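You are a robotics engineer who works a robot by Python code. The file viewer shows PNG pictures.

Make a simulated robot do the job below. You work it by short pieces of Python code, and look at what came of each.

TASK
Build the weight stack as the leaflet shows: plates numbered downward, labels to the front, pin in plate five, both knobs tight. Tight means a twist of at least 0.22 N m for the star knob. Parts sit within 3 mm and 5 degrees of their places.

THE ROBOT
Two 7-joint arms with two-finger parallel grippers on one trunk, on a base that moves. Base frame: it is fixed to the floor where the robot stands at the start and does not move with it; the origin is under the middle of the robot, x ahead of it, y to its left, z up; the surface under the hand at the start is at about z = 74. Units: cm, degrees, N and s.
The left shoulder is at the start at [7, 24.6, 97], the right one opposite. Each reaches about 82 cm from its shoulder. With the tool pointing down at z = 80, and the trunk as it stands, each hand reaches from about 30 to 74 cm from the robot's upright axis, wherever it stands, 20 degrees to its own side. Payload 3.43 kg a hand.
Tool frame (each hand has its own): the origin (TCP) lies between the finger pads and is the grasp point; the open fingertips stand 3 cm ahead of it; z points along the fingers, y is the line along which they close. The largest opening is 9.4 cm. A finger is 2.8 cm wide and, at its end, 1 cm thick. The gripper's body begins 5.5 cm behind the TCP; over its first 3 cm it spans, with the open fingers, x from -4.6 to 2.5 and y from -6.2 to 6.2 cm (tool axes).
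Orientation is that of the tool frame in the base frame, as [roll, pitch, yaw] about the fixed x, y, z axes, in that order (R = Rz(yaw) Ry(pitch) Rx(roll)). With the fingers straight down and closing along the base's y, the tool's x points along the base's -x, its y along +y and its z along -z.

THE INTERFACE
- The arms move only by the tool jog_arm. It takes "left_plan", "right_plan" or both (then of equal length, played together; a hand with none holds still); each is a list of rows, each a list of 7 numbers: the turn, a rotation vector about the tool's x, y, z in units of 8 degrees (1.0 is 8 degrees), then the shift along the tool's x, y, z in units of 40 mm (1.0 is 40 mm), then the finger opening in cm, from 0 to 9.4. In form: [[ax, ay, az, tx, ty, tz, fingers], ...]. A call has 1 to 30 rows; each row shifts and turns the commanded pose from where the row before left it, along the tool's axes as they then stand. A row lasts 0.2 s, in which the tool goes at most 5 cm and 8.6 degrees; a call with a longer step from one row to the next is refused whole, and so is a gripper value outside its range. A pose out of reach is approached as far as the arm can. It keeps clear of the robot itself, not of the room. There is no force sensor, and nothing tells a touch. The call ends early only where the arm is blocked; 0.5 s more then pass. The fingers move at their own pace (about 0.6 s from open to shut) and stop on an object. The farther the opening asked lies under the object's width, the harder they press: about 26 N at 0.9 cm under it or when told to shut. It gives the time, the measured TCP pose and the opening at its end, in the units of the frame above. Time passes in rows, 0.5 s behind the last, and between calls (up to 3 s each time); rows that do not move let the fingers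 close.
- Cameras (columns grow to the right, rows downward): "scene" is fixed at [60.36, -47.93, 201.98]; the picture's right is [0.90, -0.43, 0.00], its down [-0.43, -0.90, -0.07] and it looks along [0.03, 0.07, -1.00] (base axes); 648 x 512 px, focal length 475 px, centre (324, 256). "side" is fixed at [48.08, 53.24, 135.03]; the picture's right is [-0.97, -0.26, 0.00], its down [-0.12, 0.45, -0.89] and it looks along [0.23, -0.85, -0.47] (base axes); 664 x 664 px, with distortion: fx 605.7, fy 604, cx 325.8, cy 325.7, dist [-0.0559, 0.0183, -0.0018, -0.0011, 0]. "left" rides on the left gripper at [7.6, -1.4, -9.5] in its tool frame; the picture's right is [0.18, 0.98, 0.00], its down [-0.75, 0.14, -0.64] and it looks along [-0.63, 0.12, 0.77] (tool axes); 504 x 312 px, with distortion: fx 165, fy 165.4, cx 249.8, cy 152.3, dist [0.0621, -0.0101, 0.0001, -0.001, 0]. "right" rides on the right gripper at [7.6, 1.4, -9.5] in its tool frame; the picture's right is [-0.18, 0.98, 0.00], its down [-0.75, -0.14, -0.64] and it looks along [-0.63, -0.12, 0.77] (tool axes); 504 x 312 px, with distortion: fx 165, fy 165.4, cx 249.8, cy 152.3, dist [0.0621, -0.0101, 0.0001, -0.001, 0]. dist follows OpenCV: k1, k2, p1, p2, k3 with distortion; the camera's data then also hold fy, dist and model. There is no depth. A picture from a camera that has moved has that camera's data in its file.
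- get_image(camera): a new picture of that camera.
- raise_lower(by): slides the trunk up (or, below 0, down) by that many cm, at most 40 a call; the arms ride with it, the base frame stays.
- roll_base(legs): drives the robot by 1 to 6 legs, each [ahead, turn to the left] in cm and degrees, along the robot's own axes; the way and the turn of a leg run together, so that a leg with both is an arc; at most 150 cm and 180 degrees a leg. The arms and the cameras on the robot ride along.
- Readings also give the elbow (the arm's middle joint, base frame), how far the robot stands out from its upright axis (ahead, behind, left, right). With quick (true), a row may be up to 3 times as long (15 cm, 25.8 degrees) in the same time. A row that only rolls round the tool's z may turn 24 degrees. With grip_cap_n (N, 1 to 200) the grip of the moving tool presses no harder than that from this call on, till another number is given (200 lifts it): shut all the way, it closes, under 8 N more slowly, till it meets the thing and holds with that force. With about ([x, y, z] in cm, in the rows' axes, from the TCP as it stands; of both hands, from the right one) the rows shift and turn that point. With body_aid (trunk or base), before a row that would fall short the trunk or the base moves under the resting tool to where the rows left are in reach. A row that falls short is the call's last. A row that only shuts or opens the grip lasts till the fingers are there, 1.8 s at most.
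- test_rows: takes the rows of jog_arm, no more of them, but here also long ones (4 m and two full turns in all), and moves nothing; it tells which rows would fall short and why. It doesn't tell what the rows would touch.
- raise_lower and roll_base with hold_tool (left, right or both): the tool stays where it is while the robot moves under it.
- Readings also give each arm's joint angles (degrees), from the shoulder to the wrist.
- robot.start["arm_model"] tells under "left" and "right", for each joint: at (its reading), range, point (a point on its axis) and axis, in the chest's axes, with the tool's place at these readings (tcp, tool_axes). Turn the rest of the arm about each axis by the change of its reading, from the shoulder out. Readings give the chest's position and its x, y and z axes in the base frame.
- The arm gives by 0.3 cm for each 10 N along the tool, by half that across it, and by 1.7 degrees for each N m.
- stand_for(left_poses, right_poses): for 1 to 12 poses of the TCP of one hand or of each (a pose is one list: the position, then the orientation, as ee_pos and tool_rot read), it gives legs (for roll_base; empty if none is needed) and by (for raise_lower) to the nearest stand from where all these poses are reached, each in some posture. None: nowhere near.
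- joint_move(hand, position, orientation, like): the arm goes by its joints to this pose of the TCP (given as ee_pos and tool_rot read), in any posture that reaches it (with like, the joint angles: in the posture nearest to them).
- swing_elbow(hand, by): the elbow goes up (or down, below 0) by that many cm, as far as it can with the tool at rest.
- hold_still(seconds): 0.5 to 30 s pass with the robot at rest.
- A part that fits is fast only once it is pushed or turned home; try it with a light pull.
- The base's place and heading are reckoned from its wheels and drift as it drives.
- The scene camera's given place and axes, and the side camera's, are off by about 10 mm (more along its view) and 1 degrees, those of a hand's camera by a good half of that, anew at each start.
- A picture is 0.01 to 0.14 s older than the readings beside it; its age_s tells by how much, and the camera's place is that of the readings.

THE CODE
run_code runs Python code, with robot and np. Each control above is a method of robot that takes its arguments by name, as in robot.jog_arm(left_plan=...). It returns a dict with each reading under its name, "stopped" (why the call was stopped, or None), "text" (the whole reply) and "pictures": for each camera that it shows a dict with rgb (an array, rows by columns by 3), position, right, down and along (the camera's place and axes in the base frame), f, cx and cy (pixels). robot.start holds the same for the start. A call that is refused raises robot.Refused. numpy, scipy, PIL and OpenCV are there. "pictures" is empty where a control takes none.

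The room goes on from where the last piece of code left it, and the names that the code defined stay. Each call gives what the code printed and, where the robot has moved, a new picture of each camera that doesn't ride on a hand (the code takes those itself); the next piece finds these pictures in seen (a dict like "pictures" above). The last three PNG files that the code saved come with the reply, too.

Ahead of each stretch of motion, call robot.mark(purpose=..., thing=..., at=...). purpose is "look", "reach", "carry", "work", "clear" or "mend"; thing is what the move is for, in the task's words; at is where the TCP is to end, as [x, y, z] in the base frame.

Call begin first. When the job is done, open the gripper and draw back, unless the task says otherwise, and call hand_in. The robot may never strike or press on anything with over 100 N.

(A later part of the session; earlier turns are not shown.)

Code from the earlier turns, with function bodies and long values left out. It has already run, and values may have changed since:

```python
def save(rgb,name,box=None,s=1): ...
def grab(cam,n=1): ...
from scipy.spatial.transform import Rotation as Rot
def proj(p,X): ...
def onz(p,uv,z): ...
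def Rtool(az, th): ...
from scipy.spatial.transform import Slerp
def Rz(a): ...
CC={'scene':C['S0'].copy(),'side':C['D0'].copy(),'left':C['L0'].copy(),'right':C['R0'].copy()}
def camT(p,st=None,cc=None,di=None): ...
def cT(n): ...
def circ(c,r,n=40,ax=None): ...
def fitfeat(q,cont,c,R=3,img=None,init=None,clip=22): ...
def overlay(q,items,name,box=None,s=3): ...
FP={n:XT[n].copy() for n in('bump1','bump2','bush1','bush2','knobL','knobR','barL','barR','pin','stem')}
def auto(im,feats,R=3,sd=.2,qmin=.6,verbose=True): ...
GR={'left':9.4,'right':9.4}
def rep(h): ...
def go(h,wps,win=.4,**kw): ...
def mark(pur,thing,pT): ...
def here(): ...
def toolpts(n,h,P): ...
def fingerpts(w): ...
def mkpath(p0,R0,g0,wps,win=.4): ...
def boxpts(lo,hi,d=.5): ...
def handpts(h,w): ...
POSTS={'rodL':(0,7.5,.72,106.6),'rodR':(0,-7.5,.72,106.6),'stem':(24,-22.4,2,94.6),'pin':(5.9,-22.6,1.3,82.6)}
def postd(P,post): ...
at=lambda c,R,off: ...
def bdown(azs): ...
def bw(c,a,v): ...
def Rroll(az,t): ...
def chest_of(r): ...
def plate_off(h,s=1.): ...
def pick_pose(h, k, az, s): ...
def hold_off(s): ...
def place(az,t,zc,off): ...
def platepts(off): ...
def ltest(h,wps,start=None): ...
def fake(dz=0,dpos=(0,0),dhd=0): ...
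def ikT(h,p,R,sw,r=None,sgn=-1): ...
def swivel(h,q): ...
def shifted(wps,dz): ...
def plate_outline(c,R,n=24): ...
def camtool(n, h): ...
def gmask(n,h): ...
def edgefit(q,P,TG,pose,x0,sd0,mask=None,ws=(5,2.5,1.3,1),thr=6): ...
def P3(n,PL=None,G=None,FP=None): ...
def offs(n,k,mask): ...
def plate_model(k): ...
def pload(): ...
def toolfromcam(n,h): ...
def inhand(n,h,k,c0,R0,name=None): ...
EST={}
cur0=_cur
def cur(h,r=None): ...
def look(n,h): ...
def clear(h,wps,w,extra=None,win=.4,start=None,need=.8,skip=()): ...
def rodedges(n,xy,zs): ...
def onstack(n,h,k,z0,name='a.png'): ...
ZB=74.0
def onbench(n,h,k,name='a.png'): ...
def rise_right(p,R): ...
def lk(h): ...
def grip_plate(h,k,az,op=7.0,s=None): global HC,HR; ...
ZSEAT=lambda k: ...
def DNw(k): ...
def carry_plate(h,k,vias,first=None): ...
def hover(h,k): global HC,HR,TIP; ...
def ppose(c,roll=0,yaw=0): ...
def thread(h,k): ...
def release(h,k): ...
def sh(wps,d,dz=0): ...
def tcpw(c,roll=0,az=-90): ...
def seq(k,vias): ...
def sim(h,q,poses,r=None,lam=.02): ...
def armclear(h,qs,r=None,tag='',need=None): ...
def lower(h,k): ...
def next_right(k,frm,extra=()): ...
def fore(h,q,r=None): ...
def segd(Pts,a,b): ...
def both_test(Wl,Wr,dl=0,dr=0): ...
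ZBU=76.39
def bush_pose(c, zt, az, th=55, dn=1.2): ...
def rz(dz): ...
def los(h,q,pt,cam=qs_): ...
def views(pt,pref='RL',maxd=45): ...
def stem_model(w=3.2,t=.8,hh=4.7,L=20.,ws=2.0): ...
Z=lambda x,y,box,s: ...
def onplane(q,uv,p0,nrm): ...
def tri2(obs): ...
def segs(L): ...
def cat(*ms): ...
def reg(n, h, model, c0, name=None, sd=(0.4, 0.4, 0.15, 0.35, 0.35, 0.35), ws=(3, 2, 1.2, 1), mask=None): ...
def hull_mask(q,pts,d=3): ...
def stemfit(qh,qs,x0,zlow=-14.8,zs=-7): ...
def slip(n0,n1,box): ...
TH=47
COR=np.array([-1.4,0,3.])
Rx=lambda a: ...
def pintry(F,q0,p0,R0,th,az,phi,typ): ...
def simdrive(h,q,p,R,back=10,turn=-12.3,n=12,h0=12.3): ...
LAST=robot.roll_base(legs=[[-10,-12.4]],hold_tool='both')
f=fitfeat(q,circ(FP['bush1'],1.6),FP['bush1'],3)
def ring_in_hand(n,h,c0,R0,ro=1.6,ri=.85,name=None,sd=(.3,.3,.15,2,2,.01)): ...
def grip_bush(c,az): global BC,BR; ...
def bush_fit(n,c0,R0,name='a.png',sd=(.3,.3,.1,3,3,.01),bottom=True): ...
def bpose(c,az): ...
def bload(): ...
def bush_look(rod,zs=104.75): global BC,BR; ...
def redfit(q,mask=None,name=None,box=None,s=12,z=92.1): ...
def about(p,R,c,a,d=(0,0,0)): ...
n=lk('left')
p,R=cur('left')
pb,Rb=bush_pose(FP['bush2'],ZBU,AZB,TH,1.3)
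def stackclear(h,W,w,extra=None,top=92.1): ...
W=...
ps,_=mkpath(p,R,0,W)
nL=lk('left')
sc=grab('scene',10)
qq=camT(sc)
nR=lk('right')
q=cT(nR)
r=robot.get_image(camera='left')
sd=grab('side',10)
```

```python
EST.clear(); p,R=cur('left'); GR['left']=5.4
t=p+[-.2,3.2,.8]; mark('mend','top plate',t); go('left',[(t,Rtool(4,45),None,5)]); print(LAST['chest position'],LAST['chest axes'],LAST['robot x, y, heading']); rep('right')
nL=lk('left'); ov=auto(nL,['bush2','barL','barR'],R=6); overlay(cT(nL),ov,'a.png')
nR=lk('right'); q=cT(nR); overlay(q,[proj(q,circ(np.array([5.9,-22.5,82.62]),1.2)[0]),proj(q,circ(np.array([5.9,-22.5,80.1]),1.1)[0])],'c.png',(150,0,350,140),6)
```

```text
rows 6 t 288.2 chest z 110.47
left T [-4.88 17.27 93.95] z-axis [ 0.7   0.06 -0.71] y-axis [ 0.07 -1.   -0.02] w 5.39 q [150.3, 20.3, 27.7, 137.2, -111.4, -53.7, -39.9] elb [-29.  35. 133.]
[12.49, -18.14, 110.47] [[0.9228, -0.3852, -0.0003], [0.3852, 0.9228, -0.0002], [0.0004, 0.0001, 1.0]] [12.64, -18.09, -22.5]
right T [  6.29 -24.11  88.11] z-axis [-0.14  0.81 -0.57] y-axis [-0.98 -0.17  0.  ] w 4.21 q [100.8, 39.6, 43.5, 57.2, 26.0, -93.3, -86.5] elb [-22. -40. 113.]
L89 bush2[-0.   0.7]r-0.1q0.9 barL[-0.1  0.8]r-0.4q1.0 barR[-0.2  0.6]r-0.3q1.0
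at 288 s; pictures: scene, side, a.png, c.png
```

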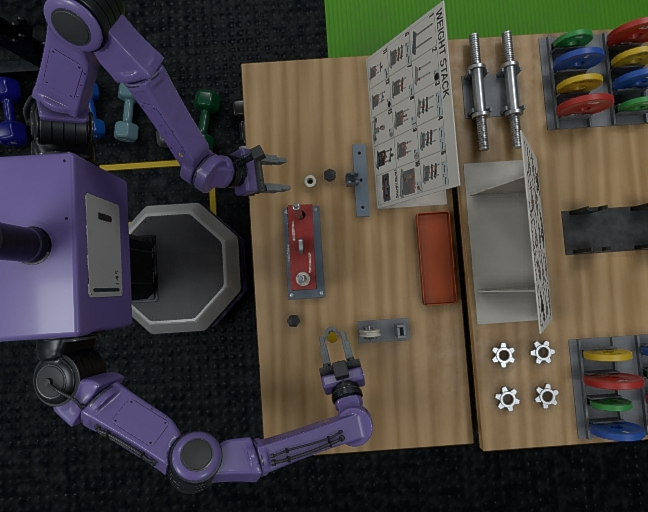

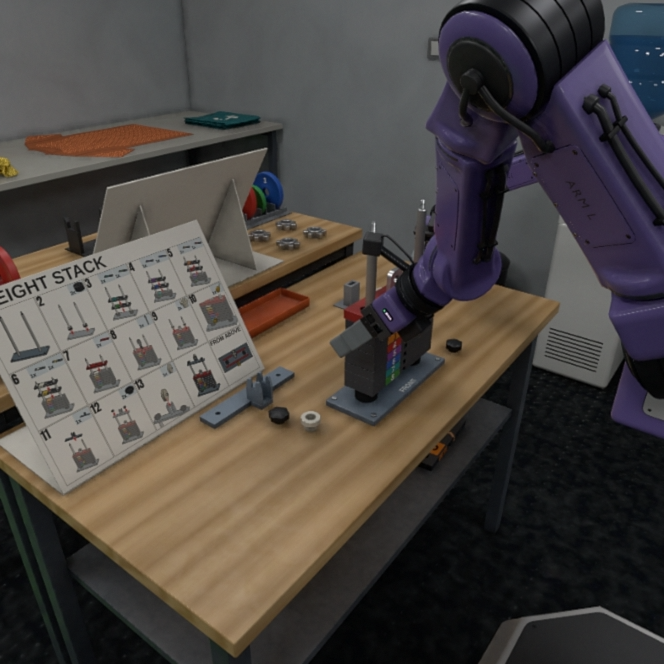

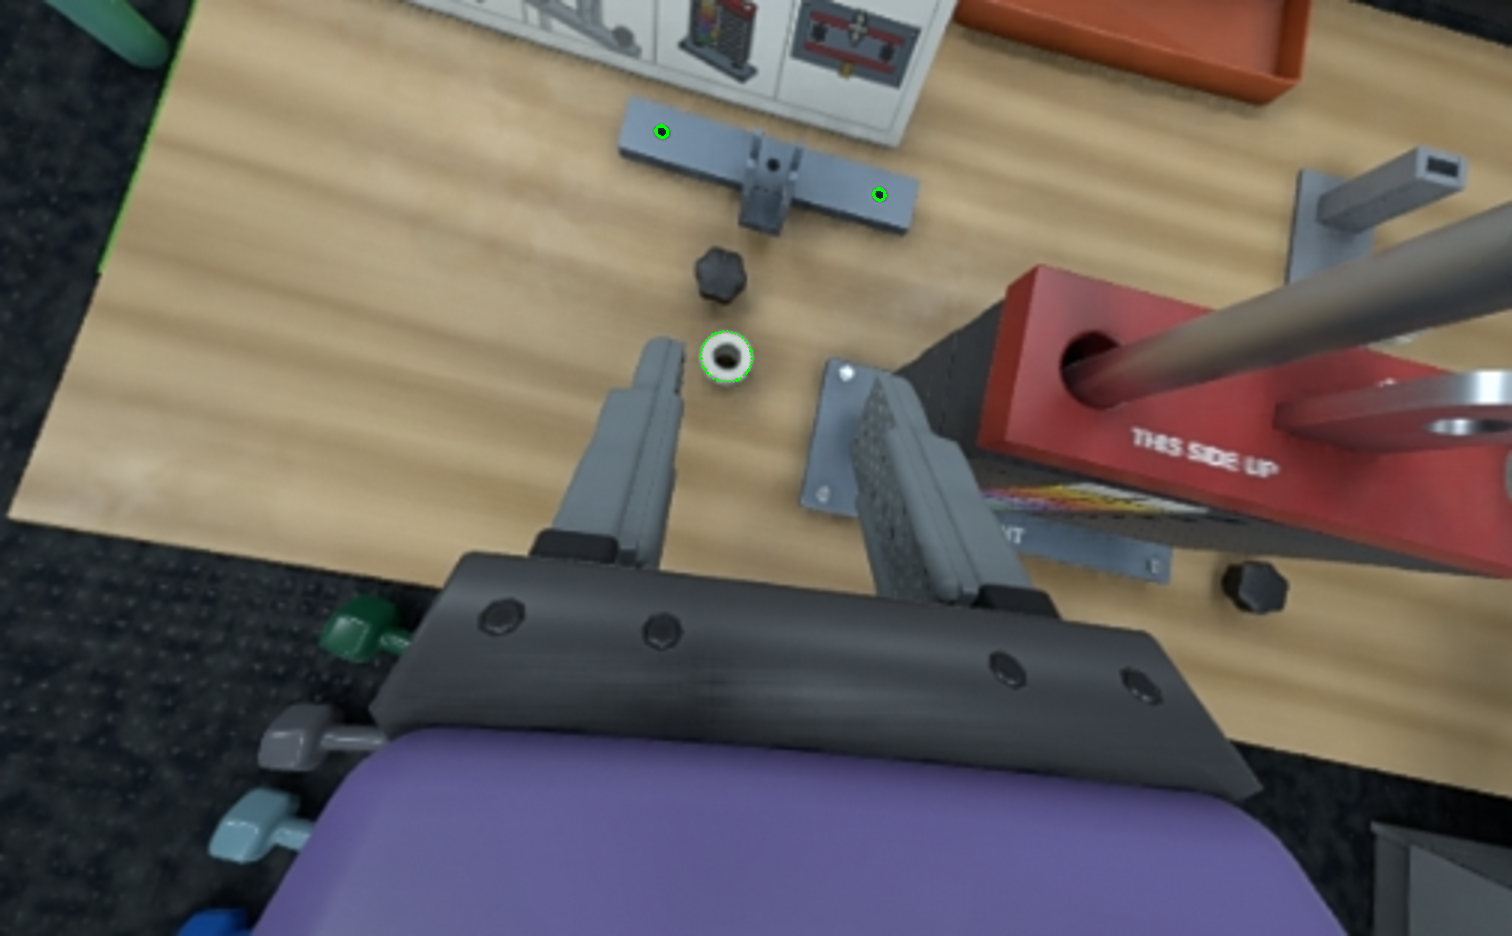

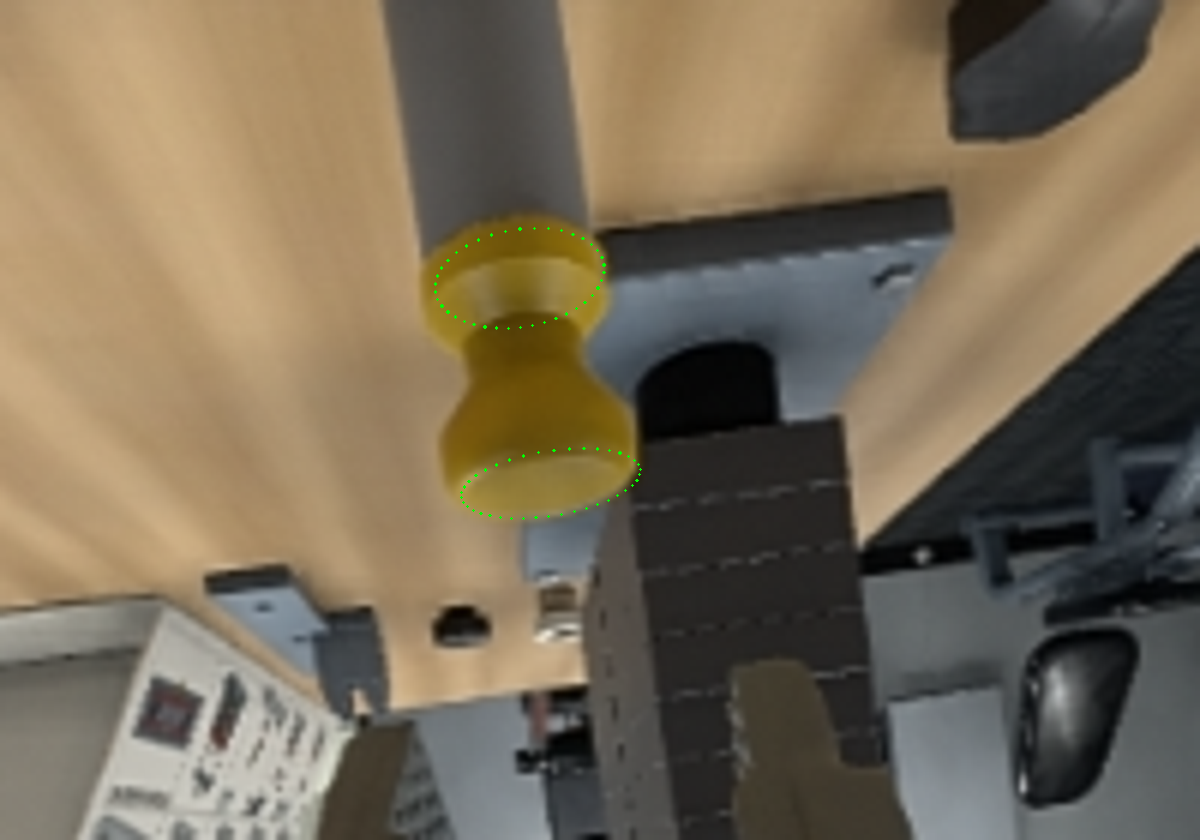

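```python
def handpts(h,w):
    s=1 if h=='right' else -1; out={}
    out['fingers']=np.vstack([boxpts([-1.4,w/2,0],[1.4,w/2+1.15,3]),boxpts([-1.4,-w/2-1.15,0],[1.4,-w/2,3]),boxpts([-1.6,w/2,-5.5],[1.6,w/2+2.1,.3]),boxpts([-1.6,-w/2-2.1,-5.5],[1.6,-w/2,.3])])
    out['body']=np.vstack([boxpts([-2.5,-5.2,-11],[2.5,5.2,-5.4]),boxpts([-4.6,-2.2,-11.5],[-2.5,2.2,-7.3])]+[circ(np.array([0,0,z]),3.4,24)[0] for z in np.arange(-17,-10.9,1)])
    Rc=Rot.from_euler('xyz',[-39.9,0,90+s*10.6],degrees=True).as_matrix(); c=np.array([7.65,s*1.45,-9.4])+Rc@CC[h][:3]
    out['camera']=np.vstack([boxpts([-1.15,-1.15,-2.4],[1.15,1.15,0],.3)@Rc.T+c]+[boxpts([-.55,-.55,-.4],[.55,.55,.4])+np.array([3.2,s*.6,-13.3])*(1-t)+t*(c-1.2*Rc[:,2]) for t in np.linspace(0,1,9)])
    return out
BOXES={'stack':([-3,-10.1,77.5],[3,10.1,92.2]),'base':([-5.2,-12.5,74],[5.2,12.5,75.5]),'head':([-.5,-1.9,92],[.5,1.9,96.4]),'pulley':([10.5,-25.6,74],[27.5,-19.4,81.6]),'bushR':([-1.6,-9.1,92],[1.6,-5.9,93.1])}
POSTS.pop('stem',None)
def safe(h,W,w,load=None,need=1.5,allow={},start=None,quiet=False):
    # hard check of hand and load against boxes and posts, on the planned path and on a corner-cutting version of it
    p0,R0=start or cur(h); hp=handpts(h,w); best={}
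    if load is not None: hp['load']=load
    for win in(.4,.8):
        ps,_=mkpath(p0,R0,0,W,win); p,R=p0,R0
        for i,(p1,R1) in enumerate(ps):
            sl=Slerp([0,1],Rot.from_matrix([R,R1]))
            for t in(.25,.5,.75,1):
                pm=p+(p1-p)*t; Rm=sl(t).as_matrix()
                for k,P in hp.items():
                    X=P@Rm.T+pm; ds={n:float(np.linalg.norm(np.maximum(np.maximum(np.array(lo)-X,X-np.array(hi)),0),axis=1).min()) for n,(lo,hi) in BOXES.items()}; ds.update({n:postd(X,po) for n,po in POSTS.items()}); ds['table']=float(X[:,2].min()-ZB)
                    for n,d in ds.items():
                        if d<best.get(k+'-'+n,(3,))[0]: best[k+'-'+n]=(round(d,2),i)
            p,R=p1,R1
    bad={k:v for k,v in best.items() if v[0]<allow.get(k,need)}
    print('gaps',best)
    if bad and not quiet: raise RuntimeError('too close: %s'%bad)
    return not bad
q=cT(nL); P,TG=segs([([-2.9,10,0],[2.9,10,0],20),([2.9,3,0],[2.9,9.6,0],14),([-2.9,-4,0],[-2.9,9.6,0],30)]); Pc,Tc=circ(np.array([0,7.5,0]),1.15,40); k=Pc[:,1]>7.3
x,c,R_,e,st=edgefit(q,np.vstack([P,Pc[k]]),np.vstack([TG,Tc[k]]),lambda x:(np.array([x[0],x[1],92.1]),Rz(x[2])),np.array([.15,0,-1.]),np.array([.4,.4,2]),gmask(nL,'left'),ws=(4,2,1.2,1)); print(x,st,'left hole',c+R_@[0,7.5,0],'right',c+R_@[0,-7.5,0])
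overlay(q,[e,(proj(q,circ(np.array([0,7.5,92.1]),.8)[0]),'cyan')],'a.png',(310,75,450,185),9)
p,R=cur('left')
for az,th in((-90,47),(-90,60)):
    Rq=Rtool(az,th); pq=at([0,8.0,89.6],Rq,COR)
    W=[(np.array([-2,20,95]),Rtool(-45,th-8),None,16),(pq+[0,5,1.5],Rq,7.4,16),(pq,Rq,None,6)]; print(pq); safe('left',W,7.4,quiet=True); ps,_=mkpath(p,R,0,W); qs=sim('left',LAST['left_joint angles'],ps); armclear('left',qs); print(np.array(qs)[::2].round(0)); ltest('left',W)
```

```text
[ 0.05  0.04 -1.27] (78, 0.15) left hole [ 0.22  7.54 92.1 ] right [-0.11 -7.46 92.1 ]
[-0.    9.24 92.67]
gaps {'fingers-stack': (0.7, 20), 'fingers-rodL': (2.9, 16), 'camera-rodL': (1.68, 20)}
 arm {} joint margin [ 12.  40. 120.   7.   1. 110.  42.] end q [ 134.   17.   18.   99. -159.   50. -128.] elb [-23.  34. 128.]
[[ 150.   22.   27.  137. -113.  -52.  -42.]
 [ 153.   29.   21.  137. -123.  -39.  -60.]
 [ 157.   30.   13.  133. -129.  -18.  -80.]
 [ 158.   25.    6.  127. -138.    7.  -95.]
 [ 154.   25.    6.  120. -149.   22. -104.]
 [ 147.   27.   10.  112. -159.   35. -113.]
 [ 140.   24.   13.  103. -163.   50. -126.]
 [ 137.   21.   15.   99. -163.   54. -130.]
 [ 135.   19.   17.   99. -161.   51. -129.]
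 [ 134.   17.   18.   99. -159.   50. -128.]]
left every row is in reach
[-0.    9.9  92.31]
gaps {'fingers-stack': (0.7, 20), 'fingers-rodL': (2.9, 17)}
 arm {} joint margin [ 16.  45. 120.   5.   1. 105.  33.] end q [ 127.   28.   23.   97. -158.   53. -138.] elb [-22.  39. 124.]
[[ 150.   22.   27.  138. -114.  -53.  -41.]
 [ 151.   32.   21.  139. -131.  -43.  -52.]
 [ 154.   41.   14.  136. -148.  -26.  -67.]
 [ 154.   48.   10.  130. -163.   -6.  -80.]
 [ 148.   50.   13.  122. -162.   13. -102.]
 [ 140.   45.   17.  113. -163.   33. -119.]
 [ 133.   36.   17.  102. -163.   53. -135.]
 [ 130.   31.   19.   98. -162.   58. -139.]
 [ 128.   29.   22.   98. -160.   55. -138.]
 [ 127.   28.   23.   97. -158.   53. -138.]]
left every row is in reach
at 288 s; pictures: scene, side, a.png
```

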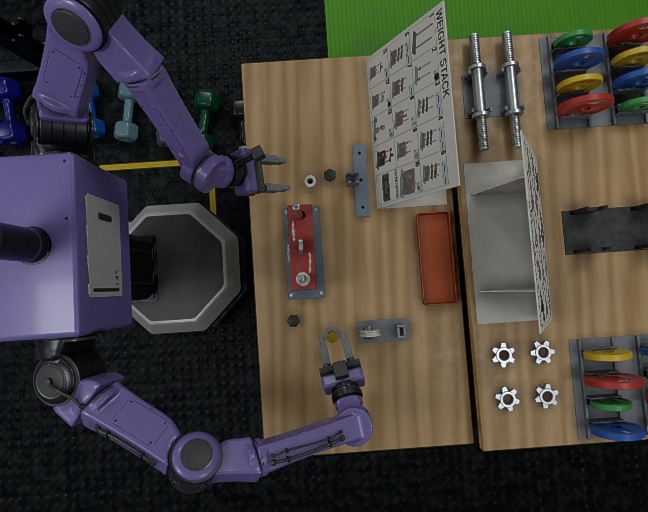

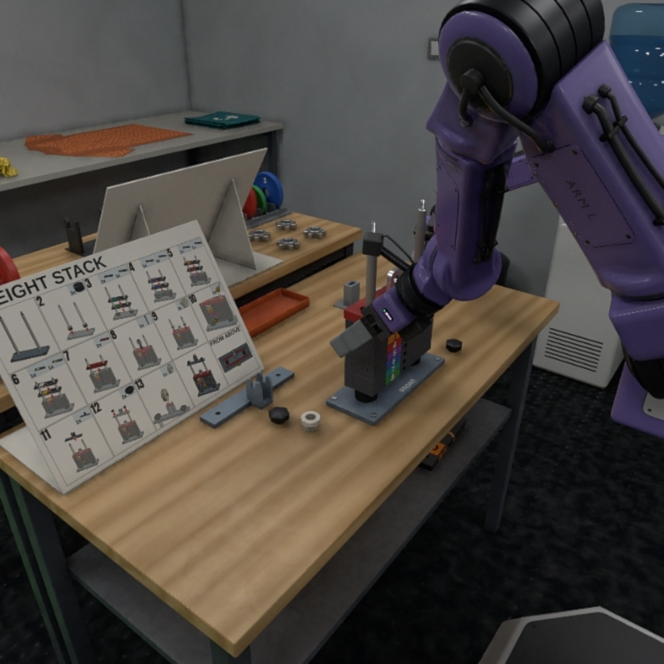

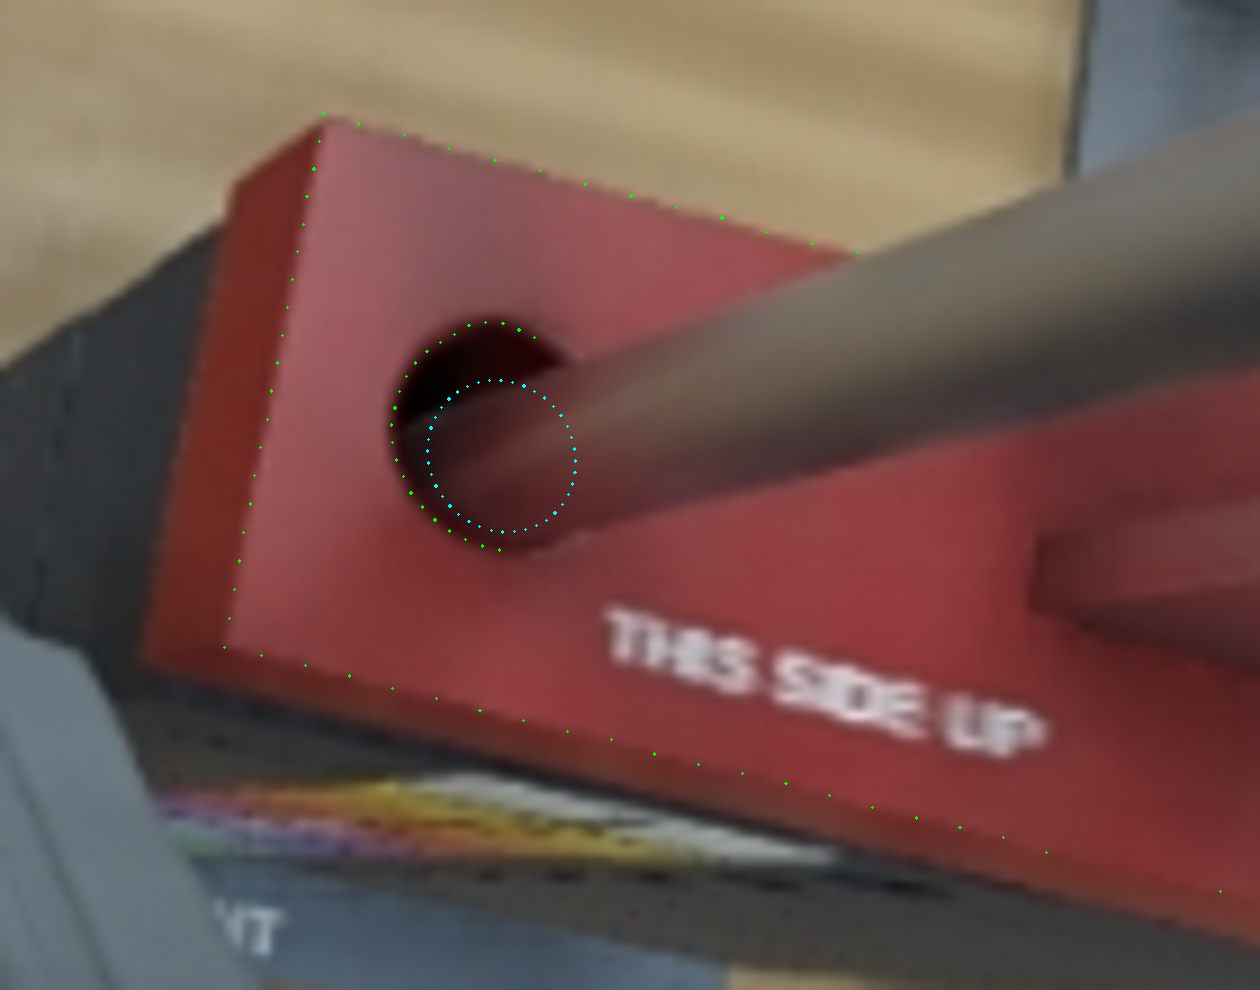

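```python
p,R=cur('left'); Rv=Rtool(0,0); GR['left']=5.4
W=[(np.array([1,19.5,95]),Rtool(2,20),None,14),(np.array([5.8,18,93.5]),Rv,None,14),(np.array([5.8,12.5,92.5]),Rv,None,8)]
safe('left',W,5.4,need=1.2); ps,_=mkpath(p,R,0,W); qs=sim('left',LAST['left_joint angles'],ps); armclear('left',qs,need=1)
safe('left',[(np.array([4.1,12.5,92.5]),Rv,None,3)],5.4,start=W[-1][:2],quiet=True); assert ltest('left',W)
mark('mend','top plate',[4.1,12.5,92.5]); go('left',W); n=lk('left'); q=cT(n)
overlay(q,[proj(q,np.linspace([2.9,-9,92.1],[2.9,10,92.1],40)),(proj(q,np.linspace([2.9,-9,88.9],[2.9,10,88.9],40)),'cyan'),(proj(q,np.linspace([2.9,10,77.6],[2.9,10,92.1],20)),'red')],'a.png')
```

```text
gaps {'fingers-stack': (1.2, 13), 'body-rodL': (2.25, 13)}
 arm {} joint margin [ 18.  37. 105.   8.  55.  87.  51.] end q [ 122.   14.   42.   77.  -25.  -77. -119.] elb [-19.  31. 124.]
gaps {'fingers-stack': (0.0, 3), 'body-rodL': (0.81, 4), 'fingers-rodL': (1.71, 6)}
left every row is in reach
rows 12 t 291.0 chest z 110.42
left T [ 5.86 12.63 92.43] z-axis [ 0.  0. -1.] y-axis [-0.01 -1.   -0.  ] w 5.39 q [122.6, 13.6, 41.2, 77.7, -24.7, -76.2, -119.2] elb [-20.  31. 124.]
at 291 s; pictures: scene, side, a.png
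```

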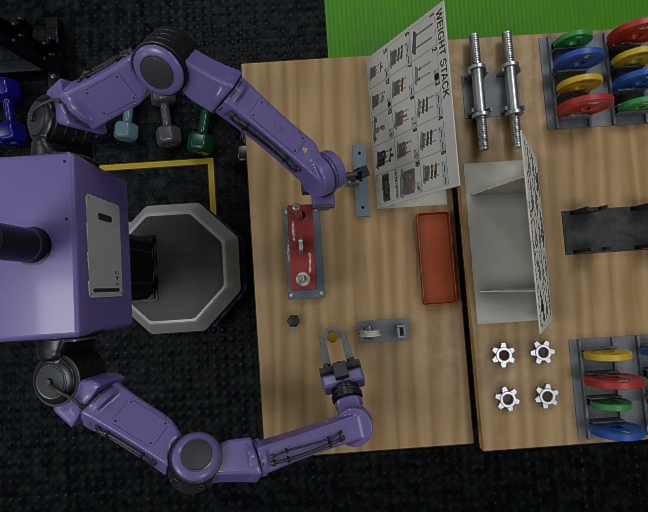

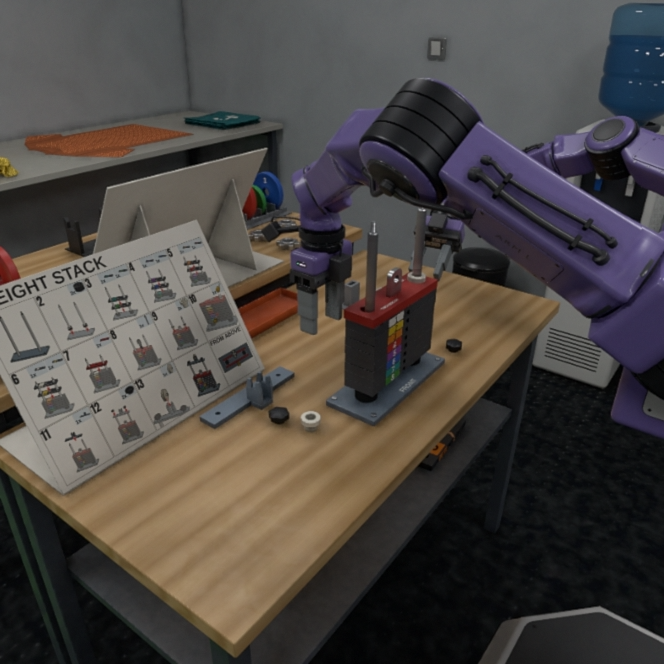

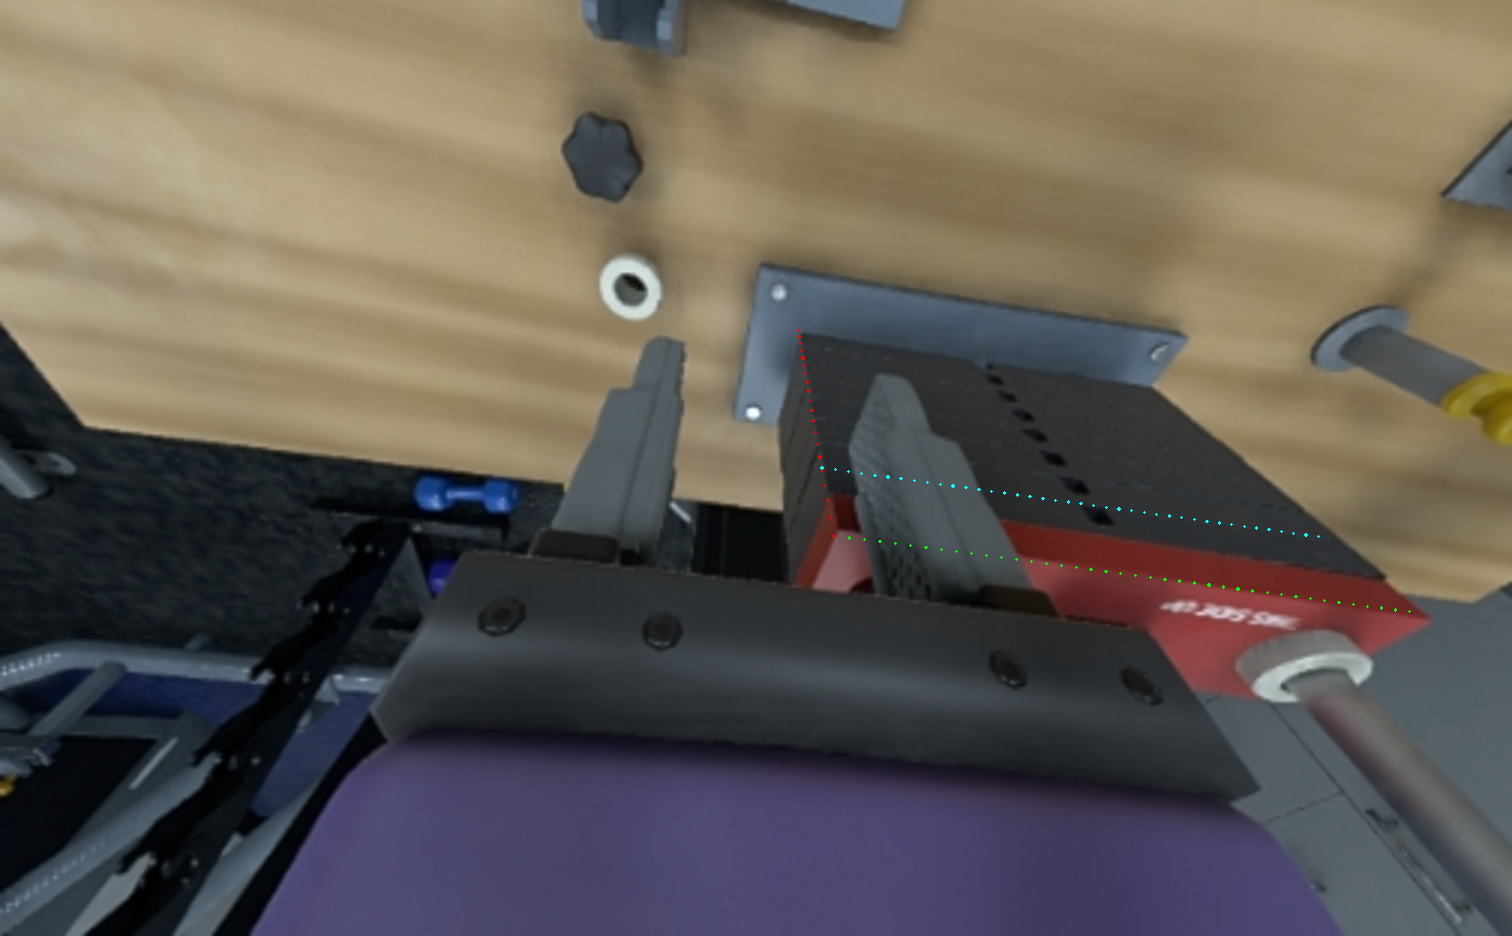

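```python
p,R=cur('left'); print(p); go('left',[(np.array([4.8,p[1]-.1,p[2]]),R,None,4),(np.array([4.1,p[1]-.1,p[2]]),R,None,1.5)],win=.2)
def holeL(name='b.png'):
    sd=grab('side',10); q=camT(sd); c=np.array([0,7.5,92.1])
    overlay(q,[proj(q,circ(c,1.15)[0]),(proj(q,circ(c,.8)[0]),'cyan'),(proj(q,np.array([[s*2.9,t*10,z] for s in(1,-1) for t in(1,-1) for z in (90.5,92.1)])),'yellow')],name,(330,280,400,345),18)
holeL(); sc=grab('scene',10); redfit(camT(sc),None,'a.png',(270,195,340,305))
```

```text
[ 5.81 12.51 92.47]
rows 5 t 292.3 chest z 110.42
left T [ 4.18 12.41 92.6 ] z-axis [ 0.01 -0.   -1.  ] y-axis [-0. -1.  0.] w 5.39 q [125.1, 14.7, 40.7, 82.8, -25.9, -73.9, -117.6] elb [-20.  31. 125.]
red plate [-0.02 -0.09 -0.71] (97, 0.26)
at 292 s; pictures: scene, side, b.png, a.png
```

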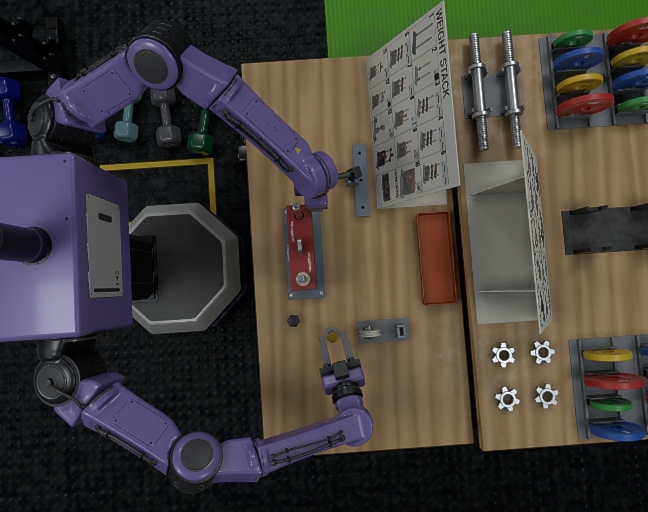

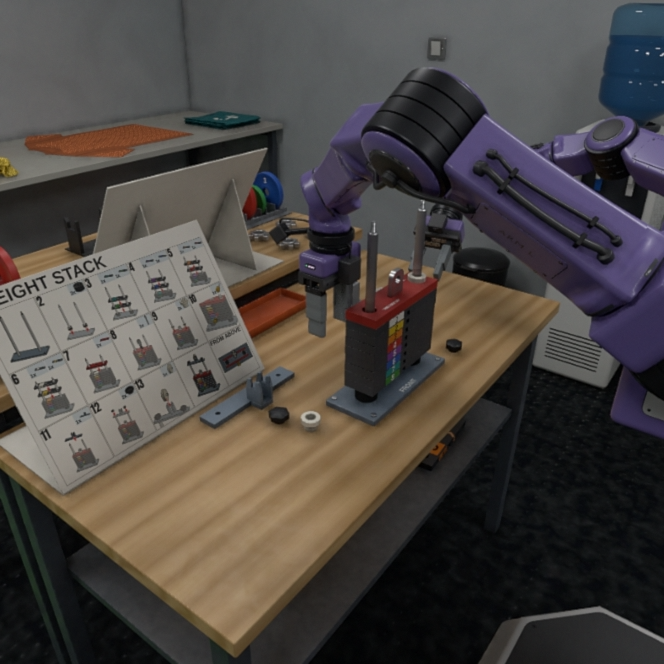

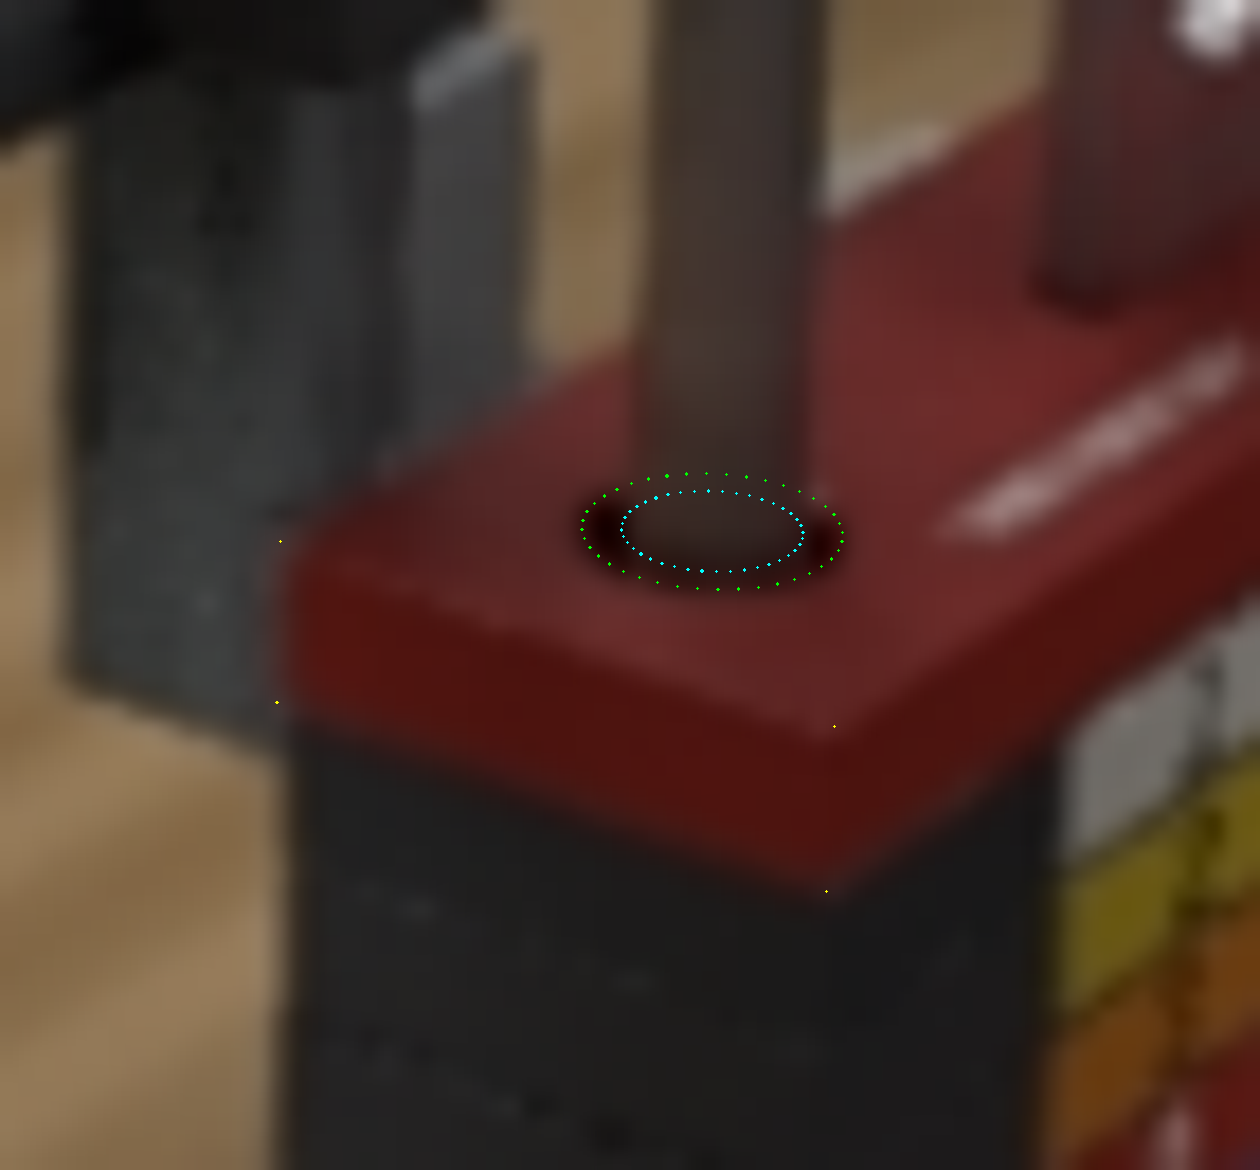

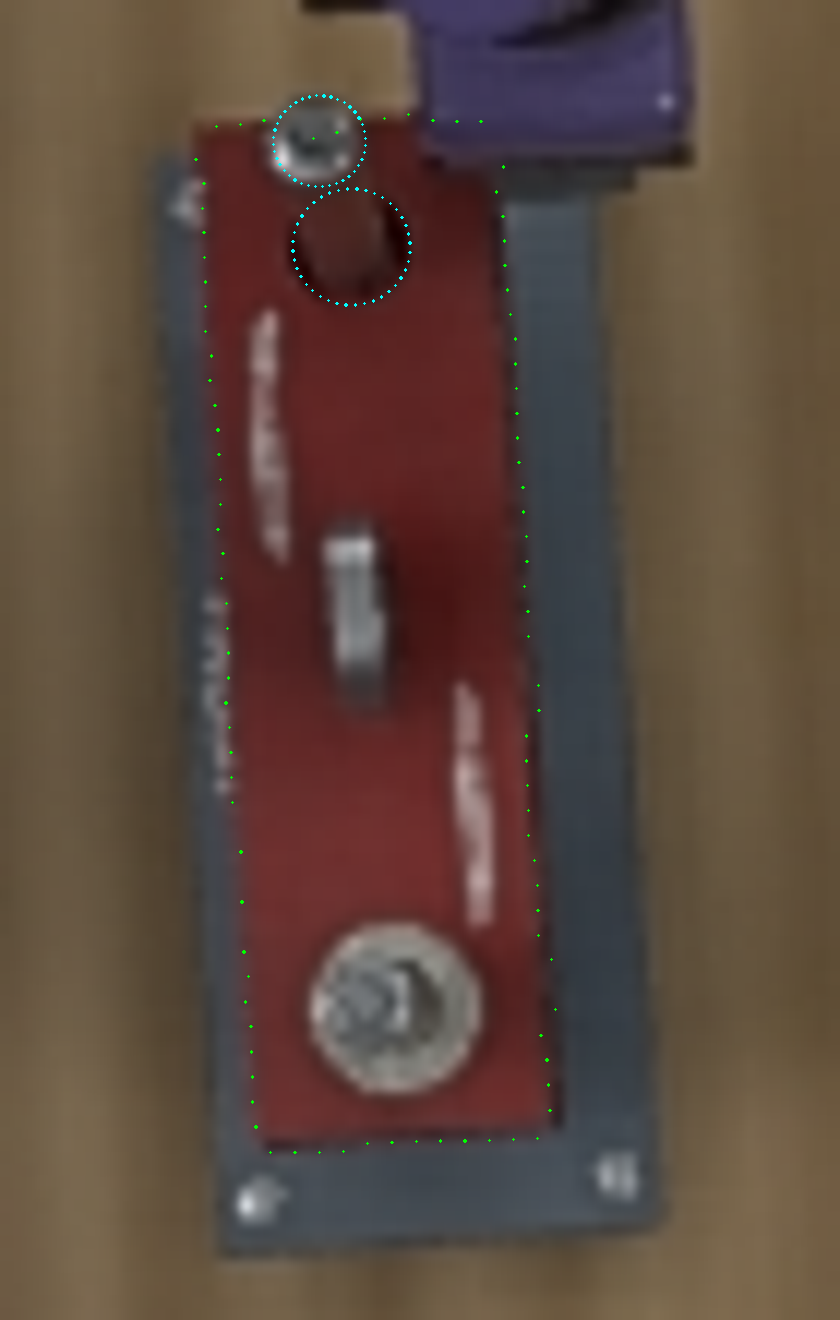

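```python
p,R=cur('left'); AZB=5; pb,Rb=bush_pose(FP['bush2'],ZBU,AZB,TH,1.3)
W=[(p+[1.3,1,0],R,None,6),(np.array([5.6,19.3,91]),Rtool(0,4),None,14),(pb+[.5,0,5.5],Rtool(AZB,40),4.8,16),(pb+[0,0,3],Rb,None,10)]
safe('left',W,5.4,need=1.2,allow={'fingers-stack':-1,'body-rodL':.7}); safe('left',W[2:],5.4,start=W[1][:2],need=2); ps,_=mkpath(p,R,0,W); armclear('left',sim('left',LAST['left_joint angles'],ps),need=1); assert ltest('left',W)
mark('reach','bushing',pb); go('left',W); n=lk('left'); auto(n,['bush2']); q=cT(n)
f=fitfeat(q,circ(FP['bush2'],1.6),FP['bush2'],3); cb=onz(q,f['uv'],ZBU)[0]; print(cb,f['dr']); overlay(q,[f['cont']],'a.png',(170,50,370,200),7)
```

```text
gaps {'fingers-stack': (0.0, 0), 'fingers-rodL': (1.76, 0), 'body-rodL': (0.84, 0)}
gaps {}
 arm {'wrist-rodL': (2.88, 0)} joint margin [ 33.  30. 106.  26.  28.  90.  50.] end q [ 123.   14.   22.  118. -136.  -55.  -22.] elb [-20.  32. 124.]
left every row is in reach
rows 12 t 295.2 chest z 110.45
left T [ 1.55 18.72 81.11] z-axis [ 0.73  0.07 -0.68] y-axis [ 0.09 -1.   -0.  ] w 4.78 q [122.5, 15.5, 22.7, 117.9, -135.2, -56.0, -23.7] elb [-20.  33. 123.]
L92 bush2[-0.5  0.6]r0.1q0.7
[ 2.91 19.06 76.39] 0.11511454255652451
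at 295 s; pictures: scene, side, a.png
```

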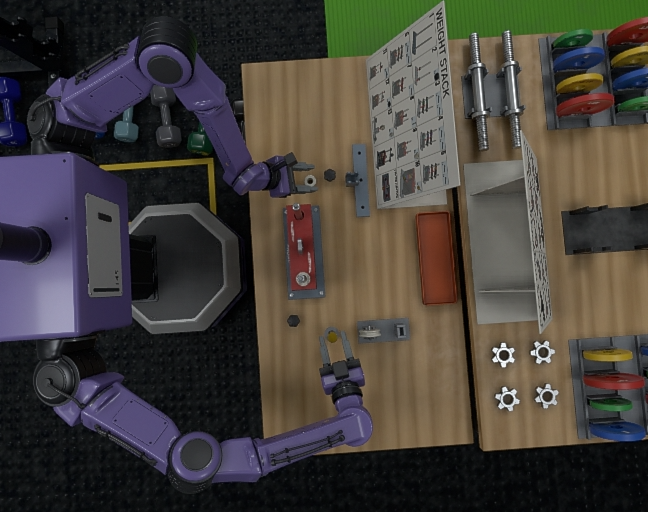

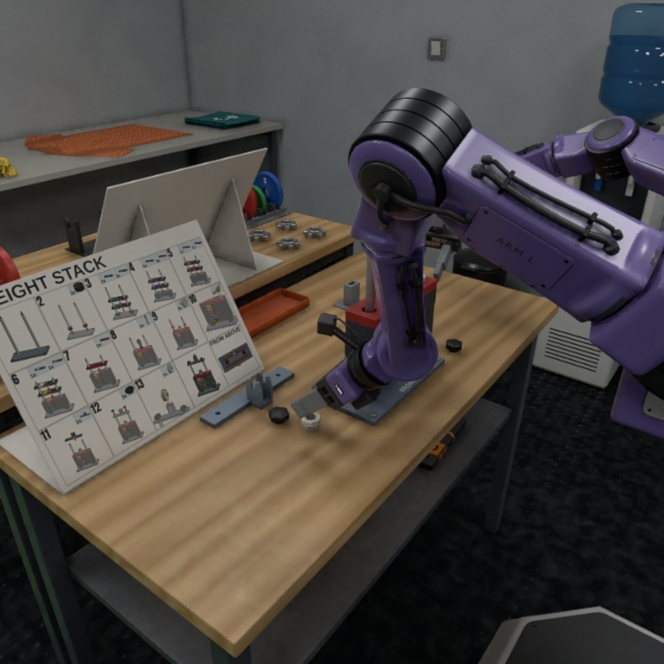

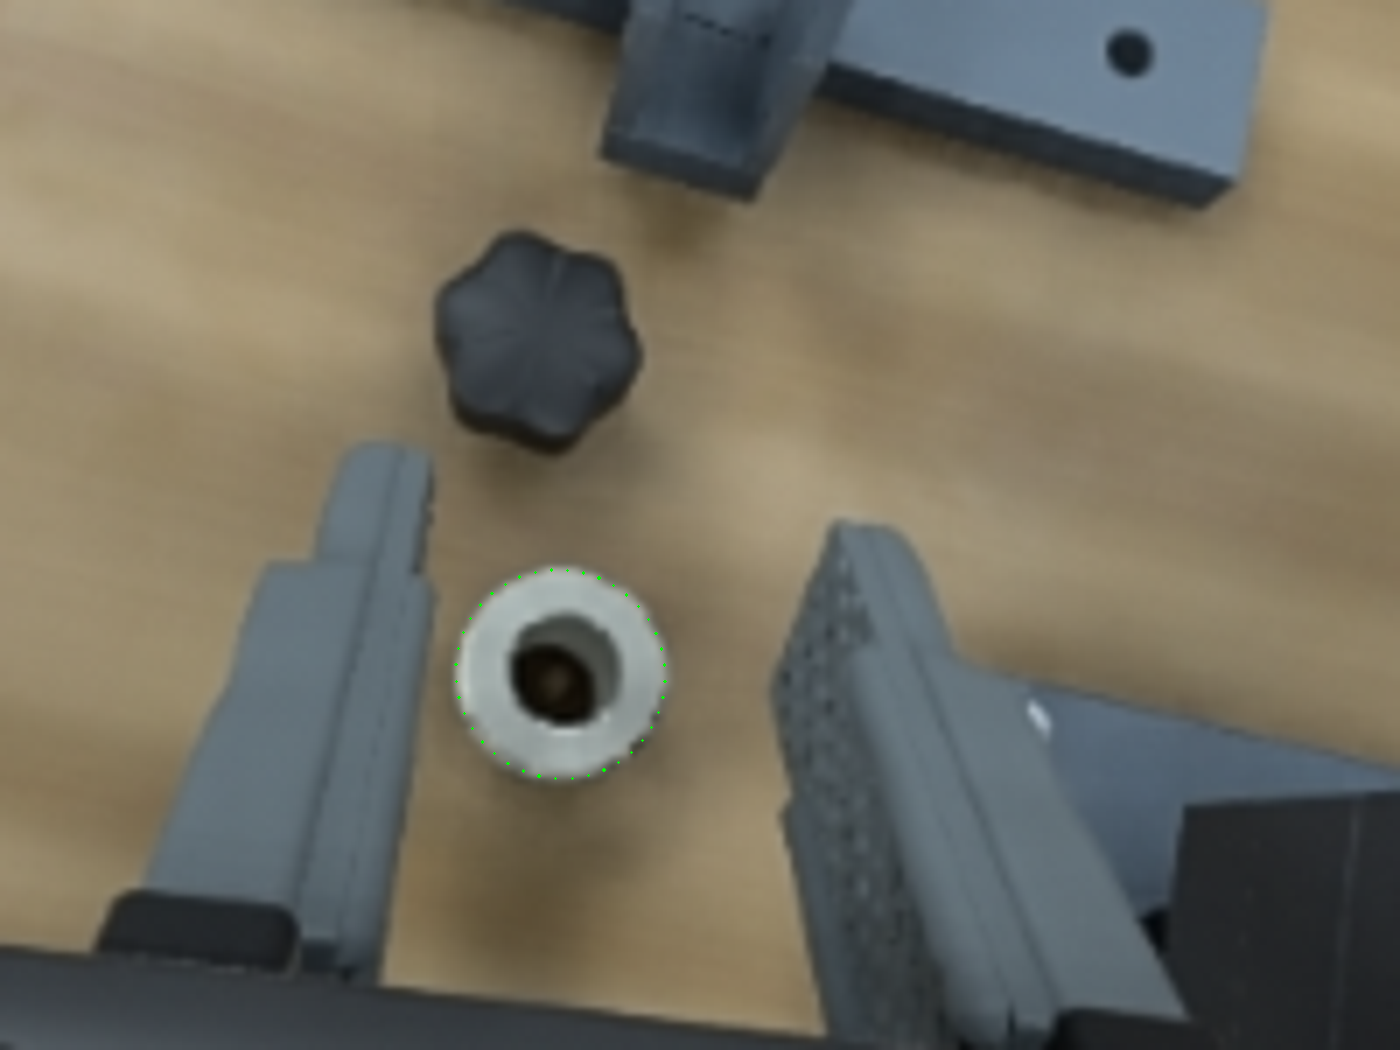

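```python
NB2=grip_bush(cb[:2],AZB); p,R=cur('left'); BC,BR=bush_fit(NB2,R.T@(np.r_[cb[:2],ZBU]-p)*[1,0,1]+[0,.07,0],R.T,'c.png'); BC0=BC.copy(); AZ2=0
W=[(p+[0,0,4],R,None,10),(*bpose([2.5,18.5,96],AZB),None,22),(*bpose([1,15,109.5],2),None,22),(*bpose([0,10,110.6],0),None,16),(*bpose([0,7.5,109.9],AZ2),None,8)]
safe('left',W,3.2,bload(),need=1.2,allow={'load-table':-1,'fingers-table':.8,'load-rodL':.7}); assert ltest('left',W+[(*bpose([0,7.5,93.4],AZ2),)])
ps,_=mkpath(p,R,0,W+[(*bpose([0,7.5,93.4],AZ2),None,10)]); armclear('left',sim('left',LAST['left_joint angles'],ps),need=1)
mark('carry','bushing',bpose([0,7.5,93.4],AZ2)[0]); go('left',W); n=bush_look(7.5)
sc=grab('scene',8); qq=camT(sc); uv=proj(qq,np.array([0,7.5,109.9]))[0]; overlay(qq,[proj(qq,circ(np.array([0,7.5,109.9]),1.6)[0]),(proj(qq,circ(np.array([0,7.5,106.6]),.35,12)[0]),'red')],'c.png',(int(uv[0])-20,int(uv[1])-20,int(uv[0])+20,int(uv[1])+20),20)
```

```text
rows 6 t 296.6 chest z 110.45
left T [ 1.79 18.91 78.03] z-axis [ 0.73  0.07 -0.68] y-axis [ 0.09 -1.   -0.  ] w 4.78 q [116.7, 14.9, 22.3, 114.4, -138.4, -57.5, -21.1] elb [-19.  32. 121.]
err [ 0.11 -0.03 -0.13]
rows 1 t 297.2 chest z 110.45
left T [ 1.82 18.89 78.02] z-axis [ 0.73  0.07 -0.68] y-axis [ 0.09 -1.   -0.  ] w 3.09 q [116.7, 14.8, 22.4, 114.3, -138.4, -57.4, -21.1] elb [-18.  32. 121.]
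ring in hand: change [ 0.03 -0.13 -0.19  1.11  0.13  0.  ] (89, 0.2) centre [-0.5   0.09  2.22]
bushing in hand: change [-0.02 -0.01  0.    0.3   0.67 -0.  ] (79, 0.1) centre [-0.39  0.07  2.05]
gaps {'fingers-base': (2.94, 0), 'fingers-table': (1.08, 0), 'load-table': (0.06, 0), 'body-stack': (2.94, 5), 'fingers-rodL': (1.59, 11), 'load-rodL': (0.8, 13)}
left every row is in reach
 arm {} joint margin [  0.  18. 108.  17.  26. 107.  86.] end q [ 153.   -5.   32.  123. -105.  -38.  -37.] elb [-30.  22. 135.]
rows 14 t 300.4 chest z 110.45
left T [ -1.25   7.68 111.54] z-axis [ 0.73  0.   -0.68] y-axis [ 0. -1. -0.] w 3.09 q [155.8, 22.6, 51.1, 117.6, -70.5, -64.2, -74.1] elb [-32.  35. 135.]
bushing in hand: change [ 0.02  0.01 -0.03 -0.    0.   -0.  ] (66, 0.19) centre [-0.4   0.07  2.08]
bushing top [ -0.07   7.57 109.77] bottom [ -0.07   7.57 107.42]
at 300 s; pictures: scene, side, b.png, a.png, c.png
```

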